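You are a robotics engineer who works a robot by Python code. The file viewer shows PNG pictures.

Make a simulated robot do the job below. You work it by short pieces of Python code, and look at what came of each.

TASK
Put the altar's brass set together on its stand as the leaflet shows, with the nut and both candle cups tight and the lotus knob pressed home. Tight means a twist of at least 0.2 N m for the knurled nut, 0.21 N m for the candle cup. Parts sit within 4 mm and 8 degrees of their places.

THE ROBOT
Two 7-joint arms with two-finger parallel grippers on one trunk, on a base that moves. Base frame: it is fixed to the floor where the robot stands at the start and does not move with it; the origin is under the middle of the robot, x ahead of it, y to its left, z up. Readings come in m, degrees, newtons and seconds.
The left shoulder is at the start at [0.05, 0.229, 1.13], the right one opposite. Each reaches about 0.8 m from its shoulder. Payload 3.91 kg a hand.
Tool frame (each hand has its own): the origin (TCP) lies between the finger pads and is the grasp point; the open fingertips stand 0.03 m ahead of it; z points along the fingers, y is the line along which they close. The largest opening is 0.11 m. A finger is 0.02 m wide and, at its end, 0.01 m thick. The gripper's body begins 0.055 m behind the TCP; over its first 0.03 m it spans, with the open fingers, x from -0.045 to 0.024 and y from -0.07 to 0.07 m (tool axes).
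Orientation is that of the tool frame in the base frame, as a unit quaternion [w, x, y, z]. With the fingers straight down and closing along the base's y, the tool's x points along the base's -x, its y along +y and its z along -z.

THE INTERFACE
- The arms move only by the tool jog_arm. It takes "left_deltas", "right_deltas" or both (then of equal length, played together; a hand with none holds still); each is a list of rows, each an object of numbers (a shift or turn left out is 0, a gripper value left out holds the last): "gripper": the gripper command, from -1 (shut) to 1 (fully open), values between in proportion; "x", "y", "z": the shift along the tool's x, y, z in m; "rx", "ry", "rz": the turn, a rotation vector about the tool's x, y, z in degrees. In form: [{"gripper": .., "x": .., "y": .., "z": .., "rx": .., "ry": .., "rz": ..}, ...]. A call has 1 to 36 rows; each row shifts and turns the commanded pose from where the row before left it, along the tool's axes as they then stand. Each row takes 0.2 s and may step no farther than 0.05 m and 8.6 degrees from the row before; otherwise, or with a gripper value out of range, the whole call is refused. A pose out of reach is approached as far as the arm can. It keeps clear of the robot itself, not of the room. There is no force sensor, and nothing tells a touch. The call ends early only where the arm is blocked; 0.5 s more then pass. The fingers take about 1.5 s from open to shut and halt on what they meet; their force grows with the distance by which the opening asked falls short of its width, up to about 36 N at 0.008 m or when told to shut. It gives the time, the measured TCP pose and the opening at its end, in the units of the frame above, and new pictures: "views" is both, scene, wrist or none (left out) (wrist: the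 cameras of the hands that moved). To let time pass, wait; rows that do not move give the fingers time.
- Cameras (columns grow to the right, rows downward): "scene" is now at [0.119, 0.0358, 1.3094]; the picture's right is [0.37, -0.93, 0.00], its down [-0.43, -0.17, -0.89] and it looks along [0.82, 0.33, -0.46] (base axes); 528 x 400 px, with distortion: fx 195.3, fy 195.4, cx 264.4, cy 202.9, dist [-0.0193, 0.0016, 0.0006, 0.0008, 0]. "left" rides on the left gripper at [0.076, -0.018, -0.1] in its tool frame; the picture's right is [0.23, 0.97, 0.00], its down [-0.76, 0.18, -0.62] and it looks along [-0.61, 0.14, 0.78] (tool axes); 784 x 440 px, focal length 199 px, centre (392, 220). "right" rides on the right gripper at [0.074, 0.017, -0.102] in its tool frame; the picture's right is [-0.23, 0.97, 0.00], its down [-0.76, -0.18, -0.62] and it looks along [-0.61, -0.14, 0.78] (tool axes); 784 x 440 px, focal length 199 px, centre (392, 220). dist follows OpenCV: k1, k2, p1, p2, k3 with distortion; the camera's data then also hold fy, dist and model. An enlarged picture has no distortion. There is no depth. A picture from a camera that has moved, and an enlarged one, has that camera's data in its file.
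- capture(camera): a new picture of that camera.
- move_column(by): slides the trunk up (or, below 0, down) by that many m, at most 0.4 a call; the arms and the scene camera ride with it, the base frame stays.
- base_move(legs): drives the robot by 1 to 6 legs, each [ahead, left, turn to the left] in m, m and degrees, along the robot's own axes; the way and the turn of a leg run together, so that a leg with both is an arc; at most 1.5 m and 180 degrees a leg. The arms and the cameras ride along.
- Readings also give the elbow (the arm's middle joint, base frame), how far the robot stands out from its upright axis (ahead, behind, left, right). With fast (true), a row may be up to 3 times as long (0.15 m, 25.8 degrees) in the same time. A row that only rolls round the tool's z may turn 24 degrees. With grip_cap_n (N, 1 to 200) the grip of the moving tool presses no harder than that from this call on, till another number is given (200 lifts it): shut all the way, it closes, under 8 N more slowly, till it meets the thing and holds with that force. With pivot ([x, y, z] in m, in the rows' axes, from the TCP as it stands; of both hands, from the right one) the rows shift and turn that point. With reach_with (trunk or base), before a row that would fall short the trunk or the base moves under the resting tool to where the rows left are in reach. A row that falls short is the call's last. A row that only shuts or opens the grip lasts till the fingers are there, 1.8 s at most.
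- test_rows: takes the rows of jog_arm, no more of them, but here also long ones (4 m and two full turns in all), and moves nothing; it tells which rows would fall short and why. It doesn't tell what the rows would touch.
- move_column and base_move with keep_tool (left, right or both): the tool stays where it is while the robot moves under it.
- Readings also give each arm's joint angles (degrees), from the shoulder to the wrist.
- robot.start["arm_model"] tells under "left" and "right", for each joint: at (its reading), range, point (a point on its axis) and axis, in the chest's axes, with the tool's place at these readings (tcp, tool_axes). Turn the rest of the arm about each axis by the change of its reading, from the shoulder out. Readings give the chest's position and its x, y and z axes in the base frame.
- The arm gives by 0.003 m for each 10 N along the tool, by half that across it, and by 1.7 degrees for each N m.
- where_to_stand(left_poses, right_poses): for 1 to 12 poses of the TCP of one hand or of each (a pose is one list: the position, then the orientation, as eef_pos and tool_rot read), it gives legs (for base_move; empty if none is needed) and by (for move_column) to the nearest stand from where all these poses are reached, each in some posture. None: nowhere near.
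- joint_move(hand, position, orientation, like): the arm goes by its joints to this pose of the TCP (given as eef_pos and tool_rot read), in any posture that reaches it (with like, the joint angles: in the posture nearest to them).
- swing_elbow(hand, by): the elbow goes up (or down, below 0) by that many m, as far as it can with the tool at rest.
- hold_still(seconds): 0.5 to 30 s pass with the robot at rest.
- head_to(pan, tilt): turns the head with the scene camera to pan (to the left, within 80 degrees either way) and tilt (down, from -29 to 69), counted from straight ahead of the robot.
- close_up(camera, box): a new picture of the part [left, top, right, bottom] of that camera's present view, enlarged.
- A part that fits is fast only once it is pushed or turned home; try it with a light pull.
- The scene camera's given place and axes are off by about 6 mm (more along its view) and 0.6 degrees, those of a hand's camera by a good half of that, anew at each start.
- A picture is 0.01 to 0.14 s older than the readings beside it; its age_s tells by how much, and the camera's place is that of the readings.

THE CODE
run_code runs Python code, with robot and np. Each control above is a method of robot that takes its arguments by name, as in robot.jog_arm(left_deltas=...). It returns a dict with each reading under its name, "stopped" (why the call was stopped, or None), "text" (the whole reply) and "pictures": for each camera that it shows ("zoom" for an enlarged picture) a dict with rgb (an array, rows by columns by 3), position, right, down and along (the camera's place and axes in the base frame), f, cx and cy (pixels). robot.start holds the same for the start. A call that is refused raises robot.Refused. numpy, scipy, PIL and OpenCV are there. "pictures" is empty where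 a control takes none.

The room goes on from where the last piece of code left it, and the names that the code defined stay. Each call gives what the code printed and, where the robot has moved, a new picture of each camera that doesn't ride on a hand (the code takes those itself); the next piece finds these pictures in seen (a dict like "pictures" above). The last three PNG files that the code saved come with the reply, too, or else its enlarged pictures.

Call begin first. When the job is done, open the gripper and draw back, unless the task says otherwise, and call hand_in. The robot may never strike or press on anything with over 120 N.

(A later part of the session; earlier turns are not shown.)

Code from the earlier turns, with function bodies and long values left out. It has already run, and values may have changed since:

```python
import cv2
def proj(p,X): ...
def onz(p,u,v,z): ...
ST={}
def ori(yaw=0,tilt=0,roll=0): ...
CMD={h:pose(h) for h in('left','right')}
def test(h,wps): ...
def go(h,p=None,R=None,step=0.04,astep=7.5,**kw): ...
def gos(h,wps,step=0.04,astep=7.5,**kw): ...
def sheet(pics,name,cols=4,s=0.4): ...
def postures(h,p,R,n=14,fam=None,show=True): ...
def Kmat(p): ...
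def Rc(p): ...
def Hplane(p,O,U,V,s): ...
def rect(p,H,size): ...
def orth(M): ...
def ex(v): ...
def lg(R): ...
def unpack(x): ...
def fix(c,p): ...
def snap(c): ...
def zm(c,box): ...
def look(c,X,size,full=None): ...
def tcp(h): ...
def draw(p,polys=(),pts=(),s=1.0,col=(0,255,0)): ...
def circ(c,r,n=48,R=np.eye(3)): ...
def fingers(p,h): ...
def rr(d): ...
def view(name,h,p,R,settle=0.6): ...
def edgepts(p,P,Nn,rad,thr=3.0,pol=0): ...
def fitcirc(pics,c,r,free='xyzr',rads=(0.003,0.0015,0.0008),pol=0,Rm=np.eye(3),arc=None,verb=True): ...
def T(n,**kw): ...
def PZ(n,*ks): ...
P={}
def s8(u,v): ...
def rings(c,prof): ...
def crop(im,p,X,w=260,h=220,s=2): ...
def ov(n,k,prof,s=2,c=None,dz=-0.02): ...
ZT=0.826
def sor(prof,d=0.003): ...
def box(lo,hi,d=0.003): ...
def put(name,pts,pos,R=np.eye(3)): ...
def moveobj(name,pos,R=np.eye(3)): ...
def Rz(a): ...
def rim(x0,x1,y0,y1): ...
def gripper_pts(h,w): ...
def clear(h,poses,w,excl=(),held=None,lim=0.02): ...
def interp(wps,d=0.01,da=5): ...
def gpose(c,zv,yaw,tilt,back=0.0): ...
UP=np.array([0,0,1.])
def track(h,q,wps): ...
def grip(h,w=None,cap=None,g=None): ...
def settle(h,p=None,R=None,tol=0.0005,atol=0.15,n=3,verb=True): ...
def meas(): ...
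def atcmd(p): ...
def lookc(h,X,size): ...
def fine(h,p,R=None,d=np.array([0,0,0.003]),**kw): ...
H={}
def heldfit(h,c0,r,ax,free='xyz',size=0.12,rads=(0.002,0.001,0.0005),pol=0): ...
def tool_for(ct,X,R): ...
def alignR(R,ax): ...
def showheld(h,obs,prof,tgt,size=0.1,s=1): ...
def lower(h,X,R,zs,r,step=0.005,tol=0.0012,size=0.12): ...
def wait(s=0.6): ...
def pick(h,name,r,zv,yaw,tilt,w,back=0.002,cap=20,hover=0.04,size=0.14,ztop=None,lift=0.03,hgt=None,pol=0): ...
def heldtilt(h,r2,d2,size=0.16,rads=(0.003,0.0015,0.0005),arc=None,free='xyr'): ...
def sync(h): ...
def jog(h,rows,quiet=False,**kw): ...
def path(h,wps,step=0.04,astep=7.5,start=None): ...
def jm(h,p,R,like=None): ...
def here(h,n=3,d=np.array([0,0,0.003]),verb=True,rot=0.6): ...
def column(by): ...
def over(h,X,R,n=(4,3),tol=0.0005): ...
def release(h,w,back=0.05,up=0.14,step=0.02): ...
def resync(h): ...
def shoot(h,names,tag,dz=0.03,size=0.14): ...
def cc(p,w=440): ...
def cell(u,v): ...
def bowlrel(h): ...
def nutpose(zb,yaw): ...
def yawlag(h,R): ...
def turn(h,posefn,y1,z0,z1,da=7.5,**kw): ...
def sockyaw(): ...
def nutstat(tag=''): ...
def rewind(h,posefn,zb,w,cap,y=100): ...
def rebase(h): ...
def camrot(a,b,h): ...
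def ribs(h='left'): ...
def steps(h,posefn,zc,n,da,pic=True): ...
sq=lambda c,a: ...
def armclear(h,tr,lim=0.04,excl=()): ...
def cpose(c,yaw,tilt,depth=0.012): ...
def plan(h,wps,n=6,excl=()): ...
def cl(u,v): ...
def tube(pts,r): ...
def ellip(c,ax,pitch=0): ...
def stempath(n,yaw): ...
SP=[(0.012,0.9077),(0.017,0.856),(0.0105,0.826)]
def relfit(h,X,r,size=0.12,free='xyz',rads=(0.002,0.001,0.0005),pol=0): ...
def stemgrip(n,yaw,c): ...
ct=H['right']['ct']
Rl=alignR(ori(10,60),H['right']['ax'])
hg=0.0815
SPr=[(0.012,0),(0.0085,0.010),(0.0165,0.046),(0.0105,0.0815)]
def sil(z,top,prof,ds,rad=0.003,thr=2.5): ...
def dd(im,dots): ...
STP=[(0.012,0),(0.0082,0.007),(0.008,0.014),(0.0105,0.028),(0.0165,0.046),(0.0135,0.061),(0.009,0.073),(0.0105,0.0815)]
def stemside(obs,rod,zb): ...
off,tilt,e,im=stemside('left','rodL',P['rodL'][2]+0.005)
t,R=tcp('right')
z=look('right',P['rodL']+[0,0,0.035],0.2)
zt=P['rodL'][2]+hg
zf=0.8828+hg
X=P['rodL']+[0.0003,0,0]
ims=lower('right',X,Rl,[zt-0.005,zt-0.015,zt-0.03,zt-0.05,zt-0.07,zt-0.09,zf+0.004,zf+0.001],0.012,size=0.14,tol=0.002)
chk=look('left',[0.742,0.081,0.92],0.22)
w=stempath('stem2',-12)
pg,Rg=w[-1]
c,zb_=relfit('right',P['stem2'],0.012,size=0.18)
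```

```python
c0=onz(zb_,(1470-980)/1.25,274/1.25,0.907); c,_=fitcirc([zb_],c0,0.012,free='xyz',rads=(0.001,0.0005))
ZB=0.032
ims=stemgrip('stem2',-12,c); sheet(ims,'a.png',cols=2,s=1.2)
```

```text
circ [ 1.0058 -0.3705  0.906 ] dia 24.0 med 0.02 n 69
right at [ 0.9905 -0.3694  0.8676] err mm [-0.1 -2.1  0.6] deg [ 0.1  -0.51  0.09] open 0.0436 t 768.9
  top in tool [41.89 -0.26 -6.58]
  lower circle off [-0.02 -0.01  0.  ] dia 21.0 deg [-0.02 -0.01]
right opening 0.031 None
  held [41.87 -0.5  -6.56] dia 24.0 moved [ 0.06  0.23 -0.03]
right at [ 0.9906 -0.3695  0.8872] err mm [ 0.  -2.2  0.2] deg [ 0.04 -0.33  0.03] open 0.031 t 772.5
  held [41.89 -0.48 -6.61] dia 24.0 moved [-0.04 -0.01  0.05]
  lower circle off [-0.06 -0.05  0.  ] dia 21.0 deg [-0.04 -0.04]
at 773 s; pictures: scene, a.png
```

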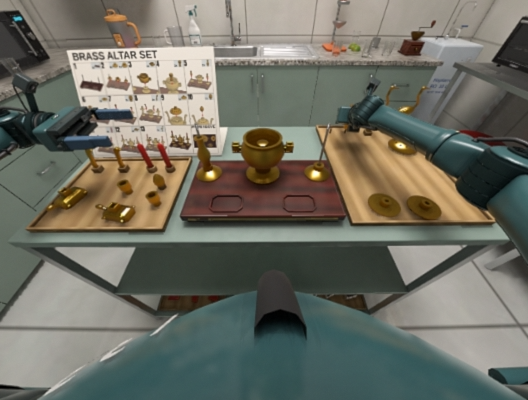

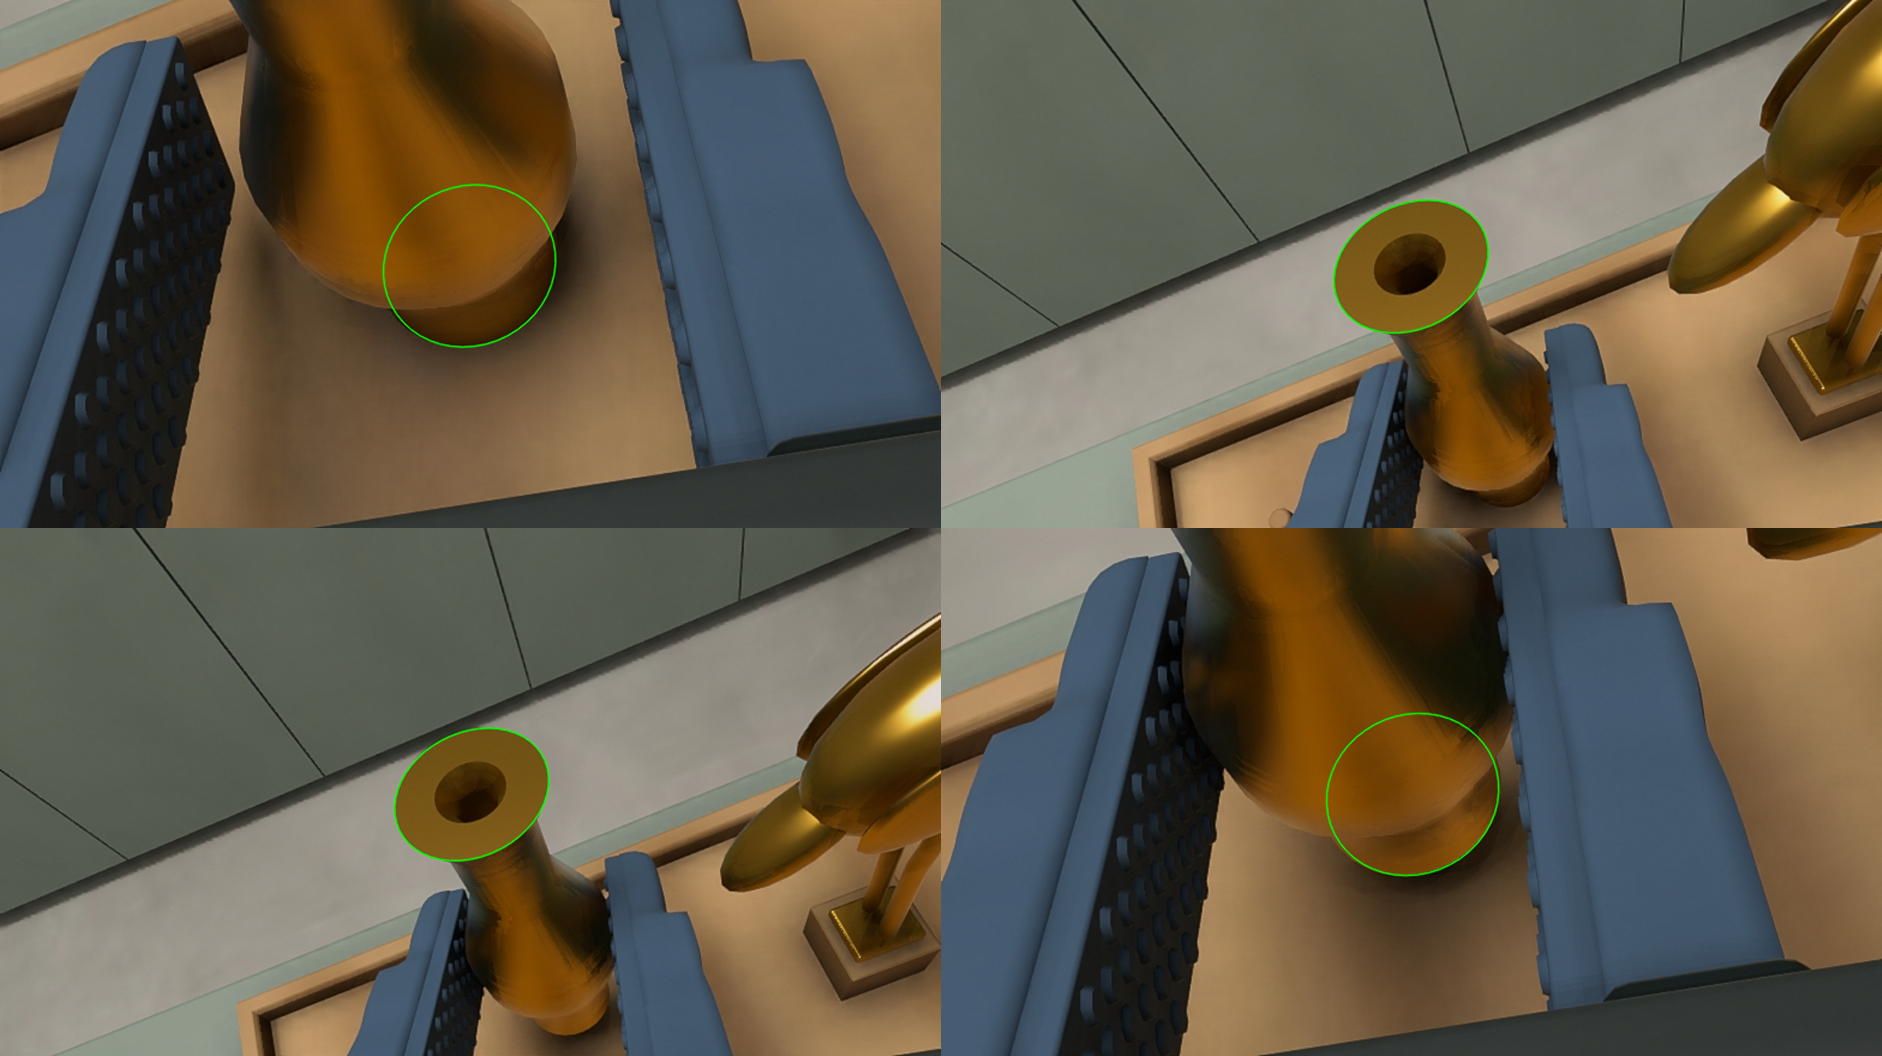

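```python
ct=H['right']['ct']; Rl=alignR(ori(0,60),H['right']['ax']); hg=0.080; H['right']['hgt']=hg
p,R=CMD['right']
gos('right',[(p+0.018*UP,R)],step=0.005)
gos('right',[(p+0.035*UP+[-0.005,0.015,0],R),(tool_for(ct,[0.95,-0.33,1.11],R),R),(tool_for(ct,P['rodR']+[0,0,hg+0.03],Rl),Rl)],step=0.025,astep=4)
po,Ro=np.array([0.72,0.10,1.08]),ori(-85,80)
wps=[CMD['left'],(np.array([0.72,0.27,1.08]),Ro),(po,Ro)]
print(clear('left',interp(wps),0.11,lim=0.04),test('left',wps[1:]))
gos('left',wps[1:])
over('right',P['rodR']+[0,0,hg+0.005],Rl)
heldfit('right',ct,0.012,H['right']['ax'],size=0.14)
off,tilt,e,im=stemside('left','rodR',P['rodR'][2]+0.0035)
t,R=tcp('right'); z=look('right',P['rodR']+[0,0,0.035],0.2)
sheet([im,draw(z,[circ(t+R@(ct-H['right']['ax']*d),r) for r,d in SPr]+[(np.array([P['rodR']-0.1*UP,P['rodR']+0.09*UP]),(255,0,255))])],'a.png',cols=2,s=1.25)
```

```text
right at [ 0.9918 -0.3679  0.9036] err mm [ 1.2 -0.6 -1.4] deg [ 0.13 -0.36  0.09] open 0.031 t 774.2
right at [ 0.7271 -0.2115  1.0657] err mm [0.7 0.1 1.3] deg [0.04 0.16 0.  ] open 0.031 t 778.2
{} every row is in reach
left at [0.7191 0.101  1.0804] err mm [-0.9  1.   0.4] deg [-0.1  -0.3   0.28] open 0.1095 t 780.3
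  bias [ 1.1 -0.5 -0.2] [ 0.02  0.12 -0.15] sd [0.4 0.5 0.6]
  part off [ 1.2 -0.6 -0.2] tilt [ 0.12 -0.02]
  bias [-0.3 -0.7  0.6] [-0.05  0.15 -0.08] sd [0.2 0.1 0. ]
  part off [-0.2 -0.7  0.5] tilt [0.15 0.05]
  held [41.87 -0.48 -6.6 ] dia 24.0 moved [ 0.01  0.   -0.03]
dir [-0.999  -0.0452  0.    ] 
 stem [ 0.4  0.4  0.6  0.7  nan  0.8 -0.1 -0.2 -0.   0.2  0.4] 
 r [ 7.6  7.5  7.7  7.6  nan  8.4 10.5 10.2 10.4 10.6 11. ] 
 rod [1.1 1.1 1.1 1.1] [2.9 2.9 2.8 2.9]
 bottom off -1.14 tilt 0.66
at 793 s; pictures: scene, a.png
```

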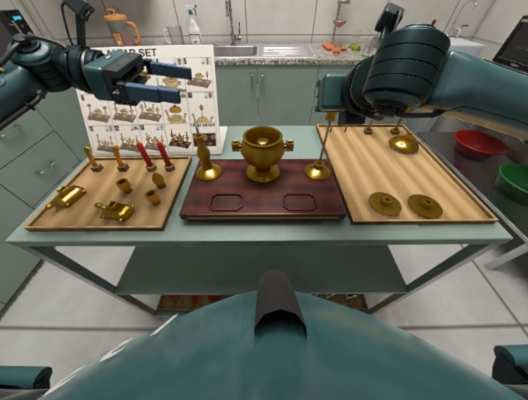

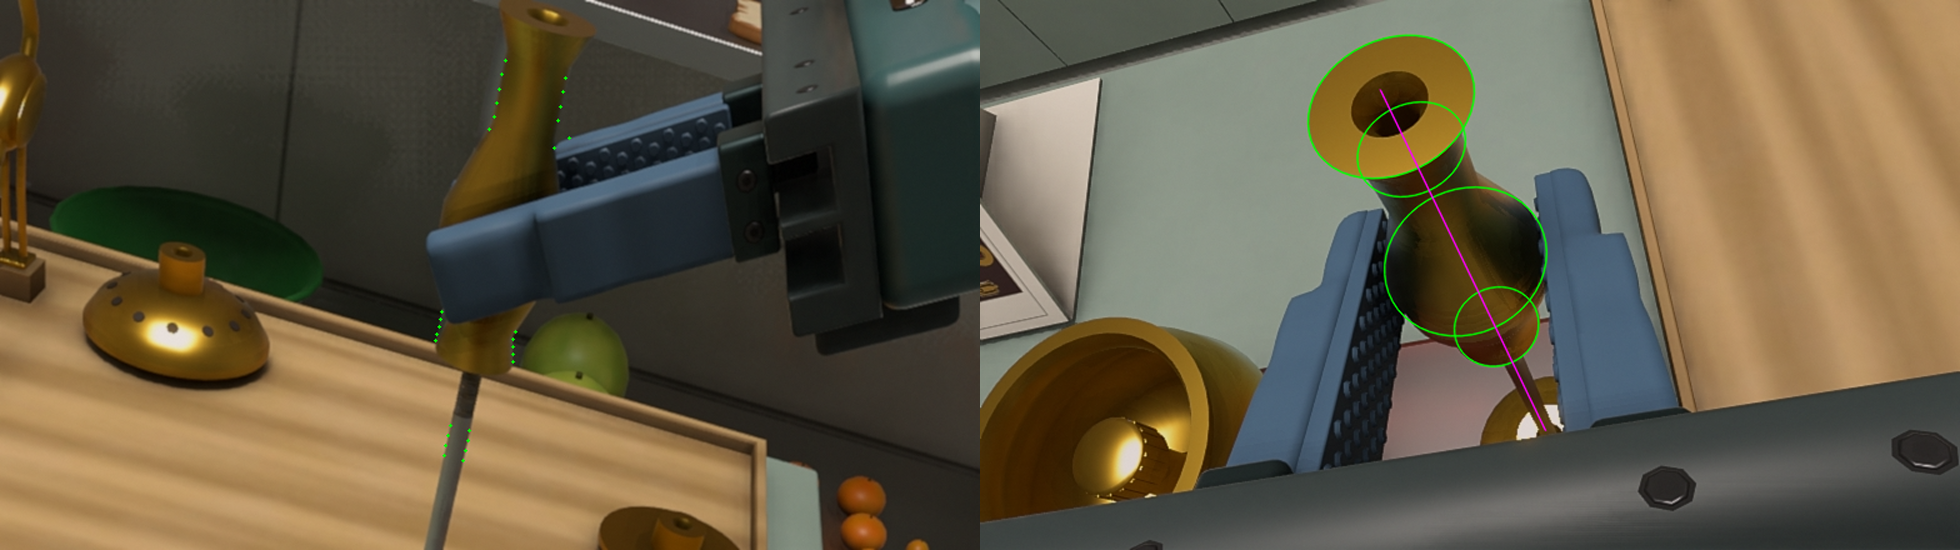

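```python
zt=P['rodR'][2]+hg; zf=0.8825+hg
X=P['rodR']+[-0.0006,0.0003,0]
ims=lower('right',X,Rl,[zt-0.005,zt-0.015,zt-0.03,zt-0.05,zt-0.07,zt-0.09,zf+0.004,zf+0.001,zf-0.0012],0.012,size=0.14,tol=0.002)
t,R=tcp('right'); ok=(t+R@ct)[2]<zf+0.002; print(ok)
if ok:
    release('right',0.044,back=0.045,up=0.12); moveobj('stem2',[P['rodR'][0],P['rodR'][1],0.8825])
sheet(ims[-1:]+[look('scene',[0.742,-0.065,0.92],0.4)],'a.png',cols=2,s=1.2)
```

```text
right at [ 0.7271 -0.21    1.0281] err mm [ 1.3  1.3 -1.3] deg [0.04 0.16 0.  ] open 0.031 t 793.9
  held [41.87 -0.48 -6.6 ] dia 24.0 moved [ 0.    0.   -0.02]
  top [ 0.7417 -0.2106  1.0687] off [ 0.9  0.2 -0.4]
right at [ 0.7264 -0.2106  1.02  ] err mm [0.6 0.7 0.6] deg [-0.04 -0.09 -0.15] open 0.031 t 795.3
  held [41.87 -0.47 -6.63] dia 24.0 moved [-0.03 -0.01 -0.01]
  top [ 0.7417 -0.2111  1.0581] off [ 1.  -0.2 -1. ]
right at [ 0.7265 -0.2108  1.0041] err mm [ 0.7  0.5 -0.3] deg [-0.02  0.01 -0.15] open 0.031 t 796.6
  held [41.85 -0.43 -6.83] dia 24.0 moved [-0.21 -0.06  0.07]
  top [ 0.741  -0.2113  1.0448] off [ 0.3 -0.5  0.7]
right at [ 0.7277 -0.2105  0.9834] err mm [ 1.9  0.8 -1. ] deg [-0.02  0.01 -0.15] open 0.031 t 798.3
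  held [41.86 -0.48 -6.62] dia 24.0 moved [-0.02 -0.   -0.02]
  top [ 0.7424 -0.2111  1.0232] off [ 1.6 -0.3 -0.9]
right at [ 0.7276 -0.2113  0.9635] err mm [ 1.8 -0.  -0.9] deg [-0.02  0.01 -0.15] open 0.031 t 800.0
  held [41.87 -0.49 -6.57] dia 24.0 moved [ 0.03  0.01 -0.04]
  top [ 0.7427 -0.2106  1.0033] off [ 1.9  0.2 -0.8]
right at [ 0.7267 -0.2105  0.9426] err mm [ 0.9  0.8 -1.8] deg [-0.02  0.01 -0.15] open 0.031 t 801.7
  held [41.88 -0.51 -6.45] dia 24.0 moved [ 0.14  0.03 -0.09]
  top [ 0.742  -0.2105  0.9822] off [ 1.2  0.3 -1.9]
right at [ 0.7264 -0.2107  0.9261] err mm [ 0.6  0.5 -0.7] deg [-0.02  0.01 -0.15] open 0.031 t 803.4
  held [41.88 -0.51 -6.46] dia 24.0 moved [ 0.14  0.02 -0.08]
  top [ 0.7423 -0.2108  0.965 ] off [ 1.5  0.  -1.5]
right at [ 0.7277 -0.2108  0.9229] err mm [ 1.9  0.4 -0.9] deg [0.02 0.   0.01] open 0.031 t 804.3
  held [41.89 -0.5  -6.49] dia 24.0 moved [ 0.11  0.02 -0.06]
  top [ 0.7422 -0.2104  0.963 ] off [ 1.4  0.4 -0.5]
right at [ 0.7276 -0.2108  0.9229] err mm [1.8 0.5 1.3] deg [ 0.06 -0.1  -0.1 ] open 0.031 t 805.2
  held [41.94 -0.57 -6.2 ] dia 24.0 moved [ 0.39  0.08 -0.16]
  top [ 0.7423 -0.2101  0.9622] off [1.5 0.7 0.9]
True
right opening 0.0439 None
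right at [ 0.688  -0.2101  1.062 ] err mm [ 1.3  1.2 -1.9] deg [-0.05 -0.19 -0.16] open 0.0439 t 809.3
at 810 s; pictures: scene, a.png
```

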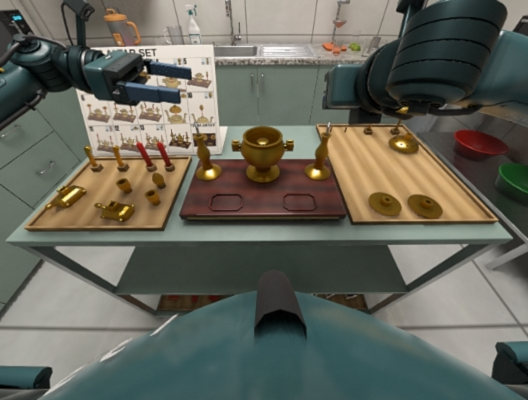

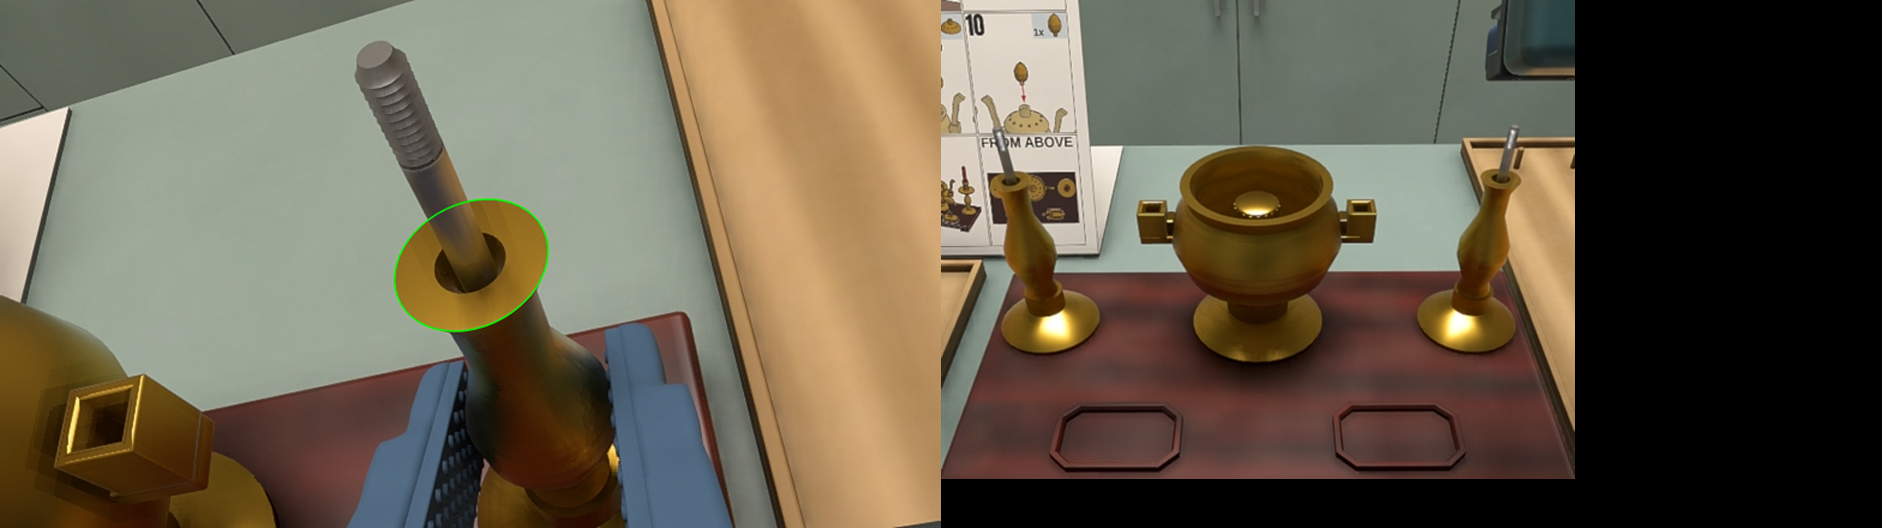

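```python
gos('left',[((0.72,0.27,1.08),None)]); go('right',(0.70,-0.36,1.06),ori(0,25))
column(0.11)
go('left',(0.73,0.27,1.0),ori(-85,88)); 
pg,Rg=gpose(P['dish1'],0.836,0,20,0.005); pl,Rl=gpose(P['rodL'],0.836-ZT+0.9625,30,20,0.005)
print(clear('right',interp([(pg+0.1*UP,Rg),(pg,Rg)]),0.044),clear('right',interp([(pl+0.1*UP,Rl),(pl,Rl)]),0.044))
go('right',pg+0.2*UP,Rg); resync('right')
print(test('right',[(pg,Rg),(pg+0.22*UP,Rg),(pl+0.08*UP,Rl),(pl,Rl)]))
go('right',pg+0.08*UP,Rg)
ims=pick('right','dish1',0.0055,0.836,0,20,0.044,back=0.005,hgt=0.020,size=0.12,cap=20)
ims.append(heldtilt('right',0.038,0.0135,size=0.2))
sheet(ims,'a.png',cols=2,s=1)
```

```text
left at [0.7205 0.271  1.0793] err mm [ 0.5  1.  -0.7] deg [-0.07 -0.05  0.07] open 0.1095 t 811.4
right at [ 0.701  -0.359   1.0588] err mm [ 1.   1.  -1.2] deg [ 0.38 -0.15  0.01] open 0.0439 t 812.9
chest [ 0.2163 -0.0713  1.161 ] None
left at [0.7283 0.2705 1.0018] err mm [-1.7  0.5  1.8] deg [-0.25 -0.01  0.1 ] open 0.1095 t 816.9
{'fing-dish1': np.float64(2.7), 'fing-table': np.float64(10.3)} {'fing-rodL': np.float64(17.2), 'fing-stem1': np.float64(13.4)}
right at [ 0.6387 -0.3637  1.0678] err mm [-2.   1.4  0.2] deg [ 0.02 -0.49 -0.09] open 0.0439 t 818.0
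right jm [ 0.6401 -0.364   1.0784] [-0.7  1.1  0.8] [ 0.07 -0.15 -0.08] [88.5, 69.4, -68.4, 122.0, -95.5, 95.0, 51.0] None t 818.6
every row is in reach
right at [ 0.6402 -0.366   0.9484] err mm [-0.5 -0.8  0.8] deg [ 0.12  0.2  -0.09] open 0.0439 t 819.9
right at [ 0.6402 -0.3653  0.9088] err mm [-0.5 -0.2  1.2] deg [ 0.12  0.2  -0.09] open 0.0439 t 820.7
circ [ 0.645  -0.3644  0.8456] dia 11.0 med 0.04 n 72
circ [ 0.6456 -0.3651  0.8471] dia 11.0 med 0.01 n 72
right at [ 0.6377 -0.3636  0.8685] err mm [-2.   1.5 -0.6] deg [ 0.01  0.1  -0.23] open 0.0439 t 823.5
  held [-1.16  0.67 22.34] dia 11.0 moved [-0.32  0.73  0.21]
right opening 0.0236 None
  held [-1.37 -0.23 22.58] dia 11.0 moved [-0.11  0.9  -0.3 ]
right at [ 0.6399 -0.3657  0.8992] err mm [ 0.2 -0.6  0.1] deg [ 0.12  0.2  -0.09] open 0.0236 t 827.4
  held [-1.4  -0.23 22.62] dia 11.0 moved [-0.01  0.   -0.05]
  lower circle off [-0.05  0.06  0.  ] dia 75.62 deg [-0.22  0.24]
at 828 s; pictures: scene, a.png
```

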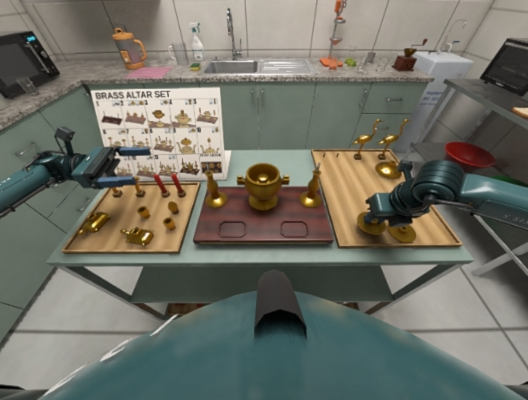

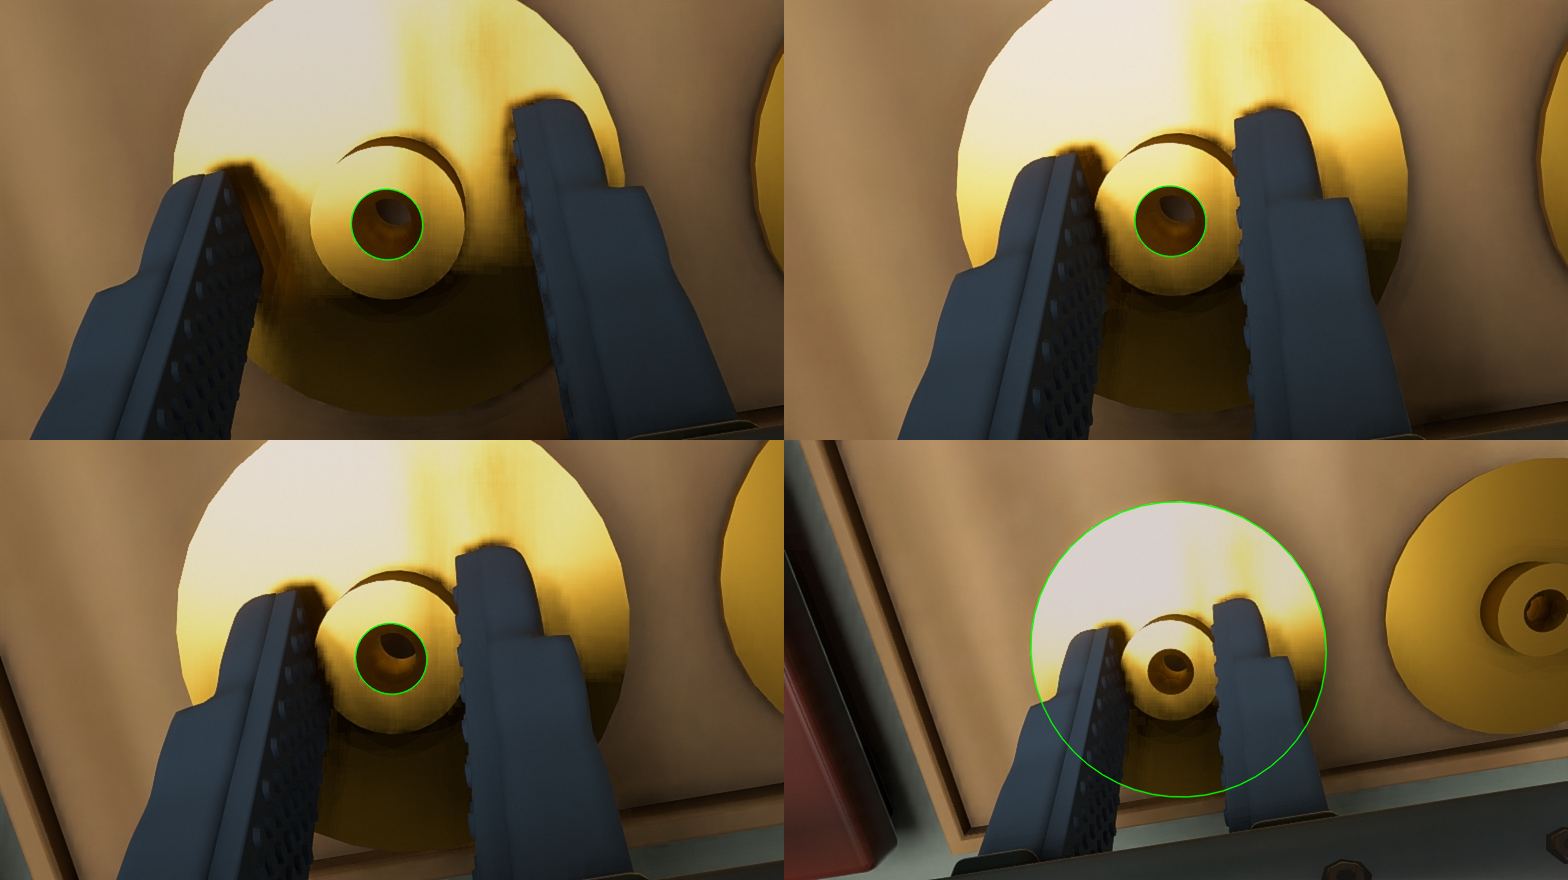

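```python
def dishplace(rod,yaw,obs):
    h='right'; ct=H[h]['ct']; Rl=alignR(ori(yaw,20),H[h]['ax']); hg=0.0205
    p,R=CMD[h]; top=p+R@ct
    gos(h,[(tool_for(ct,[top[0]+0.03,top[1],1.05],R),R),(tool_for(ct,P[rod]+[0,0,0.055],Rl),Rl),(tool_for(ct,P[rod]+[0,0,hg+0.015],Rl),Rl)],step=0.025,astep=4)
    over(h,P[rod]+[0,0,hg+0.004],Rl)
    ims=showheld(h,obs,[(0.012,0),(0.038,0.0135),(0.012,0.0205)],P[rod])
    zt=P[rod][2]+hg; zf=0.9625+hg
    i2=lower(h,P[rod],Rl,[zt-0.004,zt-0.012,zt-0.022,zf+0.003,zf,zf-0.0015],0.0055,size=0.12,tol=0.004)
    return ims+i2[-2:],Rl
ims,Rl=dishplace('rodL',30,['left','scene'])
sheet(ims+[look('left',P['rodL']-0.02*UP,0.12)],'a.png',cols=2,s=1.2)
```

```text
right at [0.7379 0.0761 1.051 ] err mm [ 0.9 -1.5 -1.3] deg [ 0.21 -0.19  0.14] open 0.0236 t 833.8
  bias [ 1.  -0.3 -0.3] [ 0.16 -0.17  0.03] sd [0.8 0.4 0.4]
  part off [ 1.1 -0.3 -0.3] tilt [-0.17 -0.16]
  bias [-1.8  0.4  0.4] [ 0.13 -0.07  0.02] sd [0.2 1.1 0.2]
  part off [-1.7  0.4  0.4] tilt [-0.07 -0.13]
  top [0.7428 0.0811 1.0202] off [ 0.4  0.1 25.1] tilt [0.38 0.32]
right at [0.7378 0.0771 1.0338] err mm [ 0.8 -0.5  0.5] deg [-0.31  0.36  0.02] open 0.0236 t 847.3
  held [-1.23 -0.18 22.37] dia 11.0 moved [ 0.1  -0.01  0.3 ]
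  top [0.7434 0.0809 1.0115] off [ 1.  -0.1 -0. ]
right at [0.7383 0.0776 1.0249] err mm [ 1.4  0.  -0.4] deg [-0.31  0.36  0.02] open 0.0236 t 848.6
  held [-1.1  -0.13 22.11] dia 11.0 moved [ 0.15 -0.03  0.59]
  top [0.744  0.0803 1.004 ] off [ 1.6 -0.6  0.4]
right at [0.7373 0.0767 1.0158] err mm [ 0.4 -0.9  0.5] deg [-0.06  0.39 -0.05] open 0.0236 t 850.0
  held [-1.31 -0.21 22.53] dia 11.0 moved [0.06 0.   0.12]
  top [0.7428 0.0802 0.9937] off [ 0.5 -0.8  0.1]
right at [0.737  0.0759 1.008 ] err mm [ 0.  -1.7  0.2] deg [-0.23  0.46  0.19] open 0.0236 t 851.1
  held [-1.27 -0.19 22.45] dia 11.0 moved [ 0.08 -0.    0.21]
  top [0.7426 0.0798 0.9863] off [ 0.2 -1.2  0.3]
right at [0.7389 0.0782 1.0057] err mm [2.  0.6 0.9] deg [-0.21  0.35  0.19] open 0.0236 t 852.2
  held [-1.15 -0.15 22.11] dia 11.0 moved [ 0.09 -0.04  0.57]
  top [0.7434 0.0809 0.9838] off [ 1.1 -0.1  0.8]
right at [0.7389 0.0785 1.0057] err mm [2.  0.9 2.4] deg [-0.31  0.34  0.06] open 0.0235 t 853.1
  held [-1.16 -0.14 22.12] dia 11.0 moved [ 0.1  -0.05  0.56]
  top [0.744  0.0811 0.9834] off [1.7 0.1 1.9]
at 854 s; pictures: scene, a.png
```

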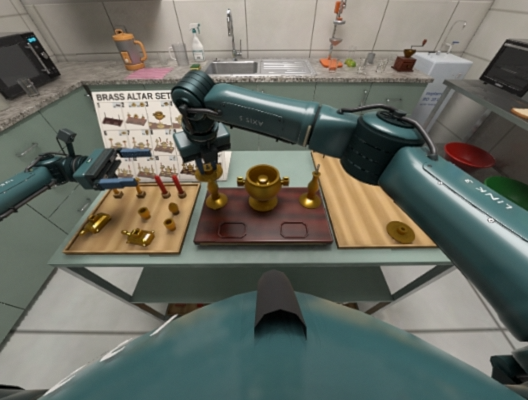

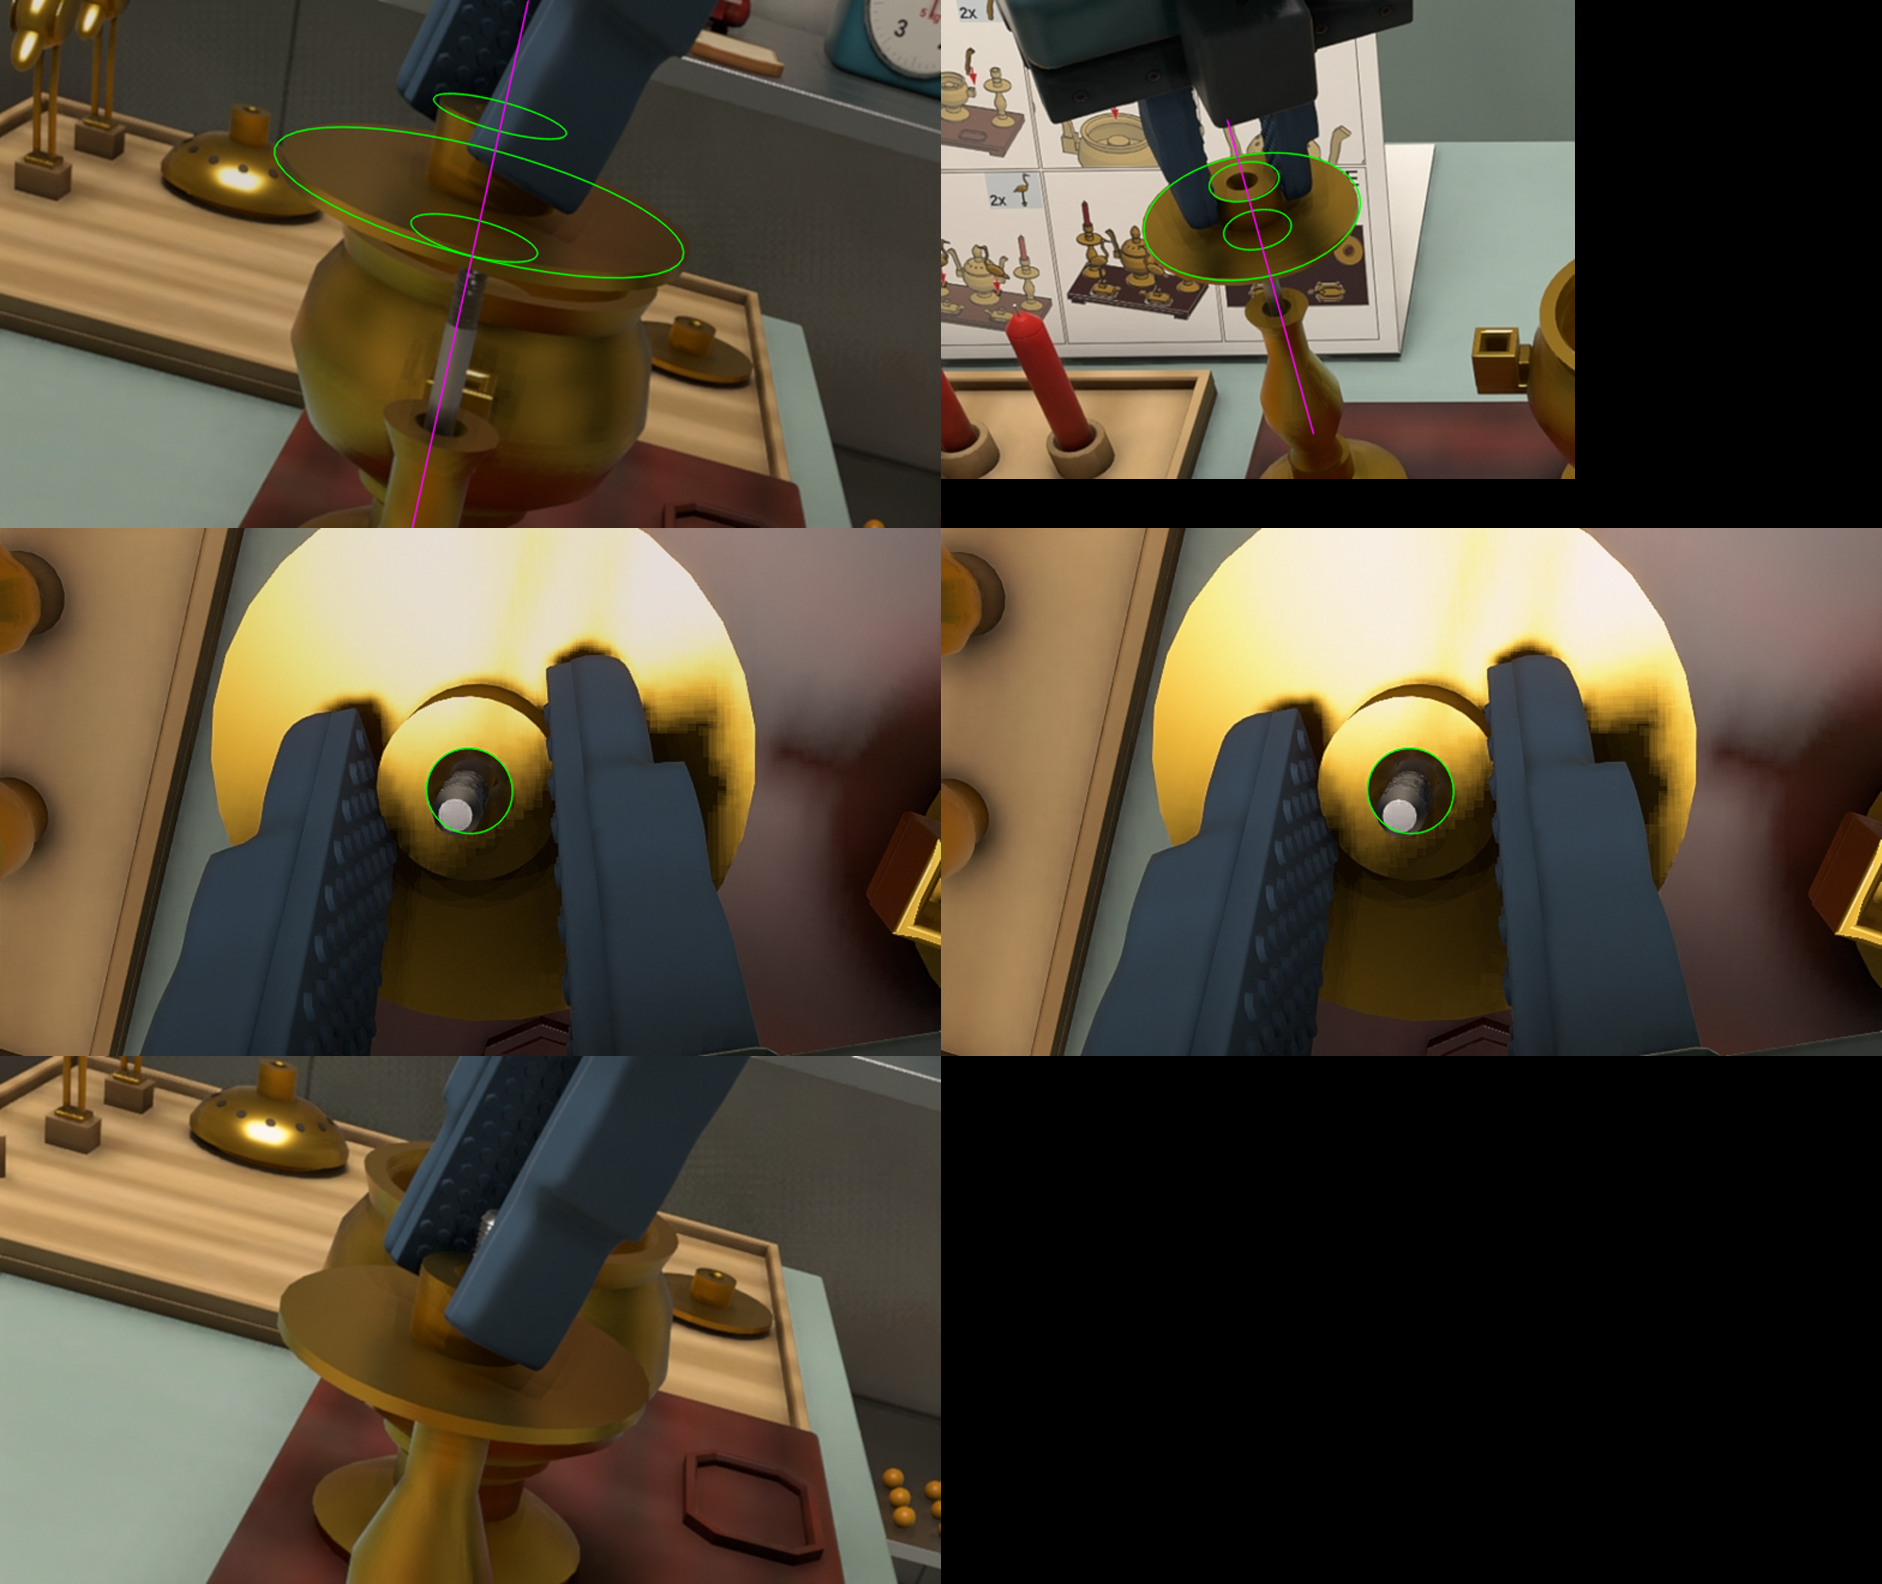

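```python
def easeoff(h,w,up=0.06,dz=0.0015):
    p,R=CMD[h]; go(h,p+dz*UP,quiet=True); grip(h,w); wait(); go(h,p+up*UP,step=0.012); wait()
easeoff('right',0.036); moveobj('dish1',[P['rodL'][0],P['rodL'][1],0.9625])
chk=look('left',P['rodL']-0.02*UP,0.12)
pg,Rg=gpose(P['dish2'],0.836,-10,20,0.005)
gos('right',[((0.72,-0.2,1.08),ori(10,20)),(pg+0.2*UP,Rg)]); resync('right'); grip('right',0.044)
go('right',pg+0.08*UP,Rg)
ims=pick('right','dish2',0.0055,0.836,-10,20,0.044,back=0.005,hgt=0.020,size=0.12,cap=20)
ims.append(heldtilt('right',0.038,0.0135,size=0.2))
sheet([chk]+ims[1:],'a.png',cols=2,s=1)
```

```text
right opening 0.0364 None
right at [0.7366 0.0773 1.0643] err mm [-0.4 -0.3  1. ] deg [-0.21  0.35  0.19] open 0.0364 t 856.6
right at [ 0.6311 -0.4615  1.0672] err mm [-0.2 -0.9 -0.4] deg [-0.32 -0.    0.25] open 0.0364 t 860.4
right jm [ 0.631  -0.4614  1.078 ] [-0.3 -0.7  0.4] [0.05 0.03 0.19] [83.8, 82.4, -65.1, 118.0, -95.9, 92.6, 43.9] None t 861.2
right opening 0.0442 None
right at [ 0.6318 -0.4607  0.9483] err mm [ 0.5 -0.   0.7] deg [0.05 0.03 0.19] open 0.0442 t 863.0
right at [ 0.629  -0.4609  0.9074] err mm [-2.3 -0.2 -0.2] deg [0.05 0.03 0.19] open 0.0442 t 863.8
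circ [ 0.6384 -0.4603  0.8461] dia 11.0 med 0.03 n 72
circ [ 0.6381 -0.4609  0.847 ] dia 11.0 med 0.02 n 72
right at [ 0.6313 -0.46    0.8697] err mm [-1.  -0.1  1.2] deg [ 0.18 -0.01  0.1 ] open 0.0442 t 866.7
  held [-2.59 -0.   22.54] dia 11.0 moved [-1.38 -0.4   0.58]
right opening 0.023 None
  held [-2.63 -0.28 22.54] dia 11.0 moved [ 0.02  0.28 -0.02]
right at [ 0.6331 -0.4602  0.8976] err mm [ 0.8 -0.3 -0.9] deg [0.1  0.13 0.08] open 0.023 t 870.6
  held [-2.51 -0.24 22.34] dia 11.0 moved [ 0.04 -0.05  0.24]
  lower circle off [-0.01  0.05  0.  ] dia 75.61 deg [-0.04  0.23]
at 871 s; pictures: scene, a.png
```

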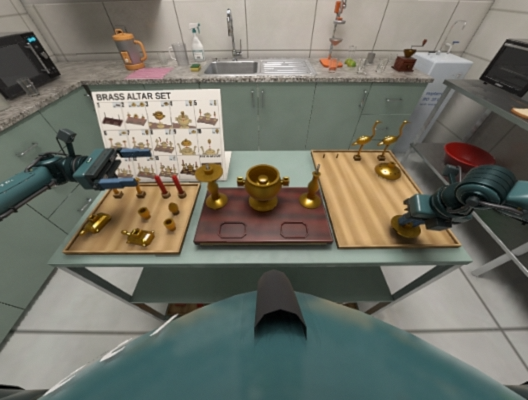

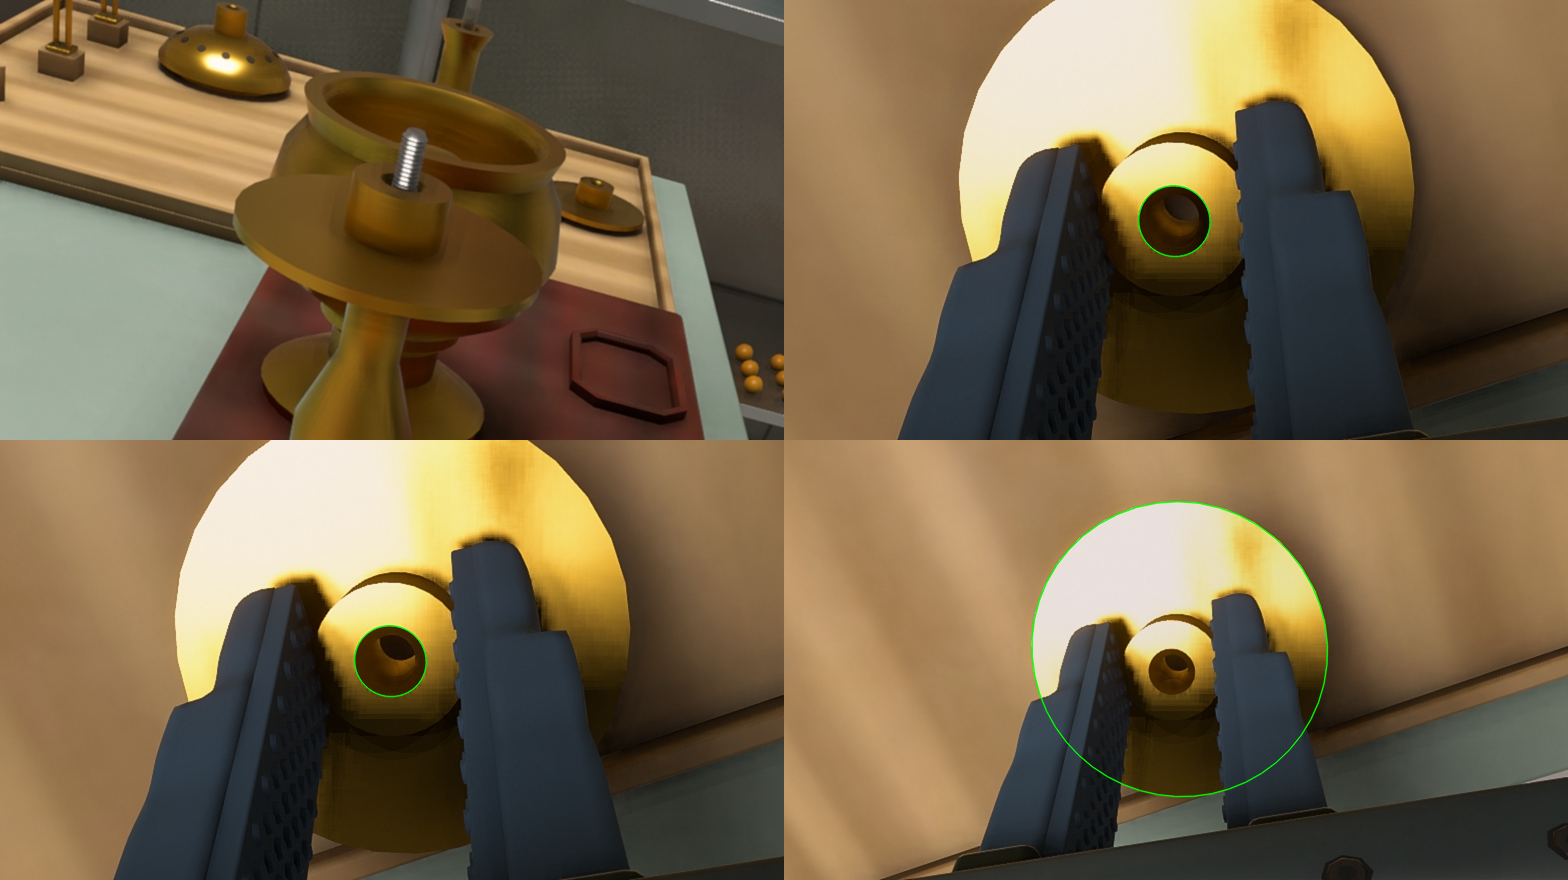

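```python
ims,Rl=dishplace('rodR',0,['scene'])
t,R=tcp('right'); ok=(t+R@H['right']['ct'])[2]<0.985; print(ok)
if ok: easeoff('right',0.036); moveobj('dish2',[P['rodR'][0],P['rodR'][1],0.9625])
sheet(ims+[look('scene',[0.742,-0.065,0.92],0.4)],'a.png',cols=2,s=1.2)
```

```text
right at [ 0.7371 -0.2112  1.0513] err mm [ 1.   0.2 -0.1] deg [-0.02 -0.26  0.03] open 0.023 t 875.7
  bias [ 0.6 -0.2 -0.2] [-0.04 -0.21  0.02] sd [0.3 0.7 0.3]
  part off [ 0.7 -0.2 -0.2] tilt [-0.21  0.04]
  bias [-0.2  0.5 -0.9] [-0.01 -0.24  0.07] sd [0.3 0.2 0. ]
  part off [-0.1  0.5 -0.9] tilt [-0.24  0.01]
  top [ 0.7418 -0.211   1.0178] off [ 0.4  0.2 23.7] tilt [-0.24  0.01]
right at [ 0.7366 -0.2122  1.0354] err mm [ 0.5 -0.8  3. ] deg [0.06 0.43 0.14] open 0.023 t 887.5
  held [-2.05 -0.12 21.56] dia 11.0 moved [ 0.17 -0.12  0.88]
  top [ 0.7418 -0.2124  1.0139] off [ 0.4 -1.3  3.3]
right at [ 0.7369 -0.2114  1.0254] err mm [ 0.8 -0.   1. ] deg [0.06 0.43 0.14] open 0.023 t 888.7
  held [-2.05 -0.12 21.56] dia 11.0 moved [ 0.17 -0.12  0.88]
  top [ 0.7419 -0.2118  1.0043] off [ 0.6 -0.7  1.7]
right at [ 0.7371 -0.2108  1.0152] err mm [1.  0.5 0.8] deg [-0.07  0.34  0.12] open 0.023 t 889.9
  held [-15.67  -4.73  46.26] dia 11.0 moved [ -4.38   4.5  -26.95]
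  top [ 0.7373 -0.2063  0.9662] off [ -4.1   4.9 -26.4]
  halted
False
at 890 s; pictures: scene, a.png
```

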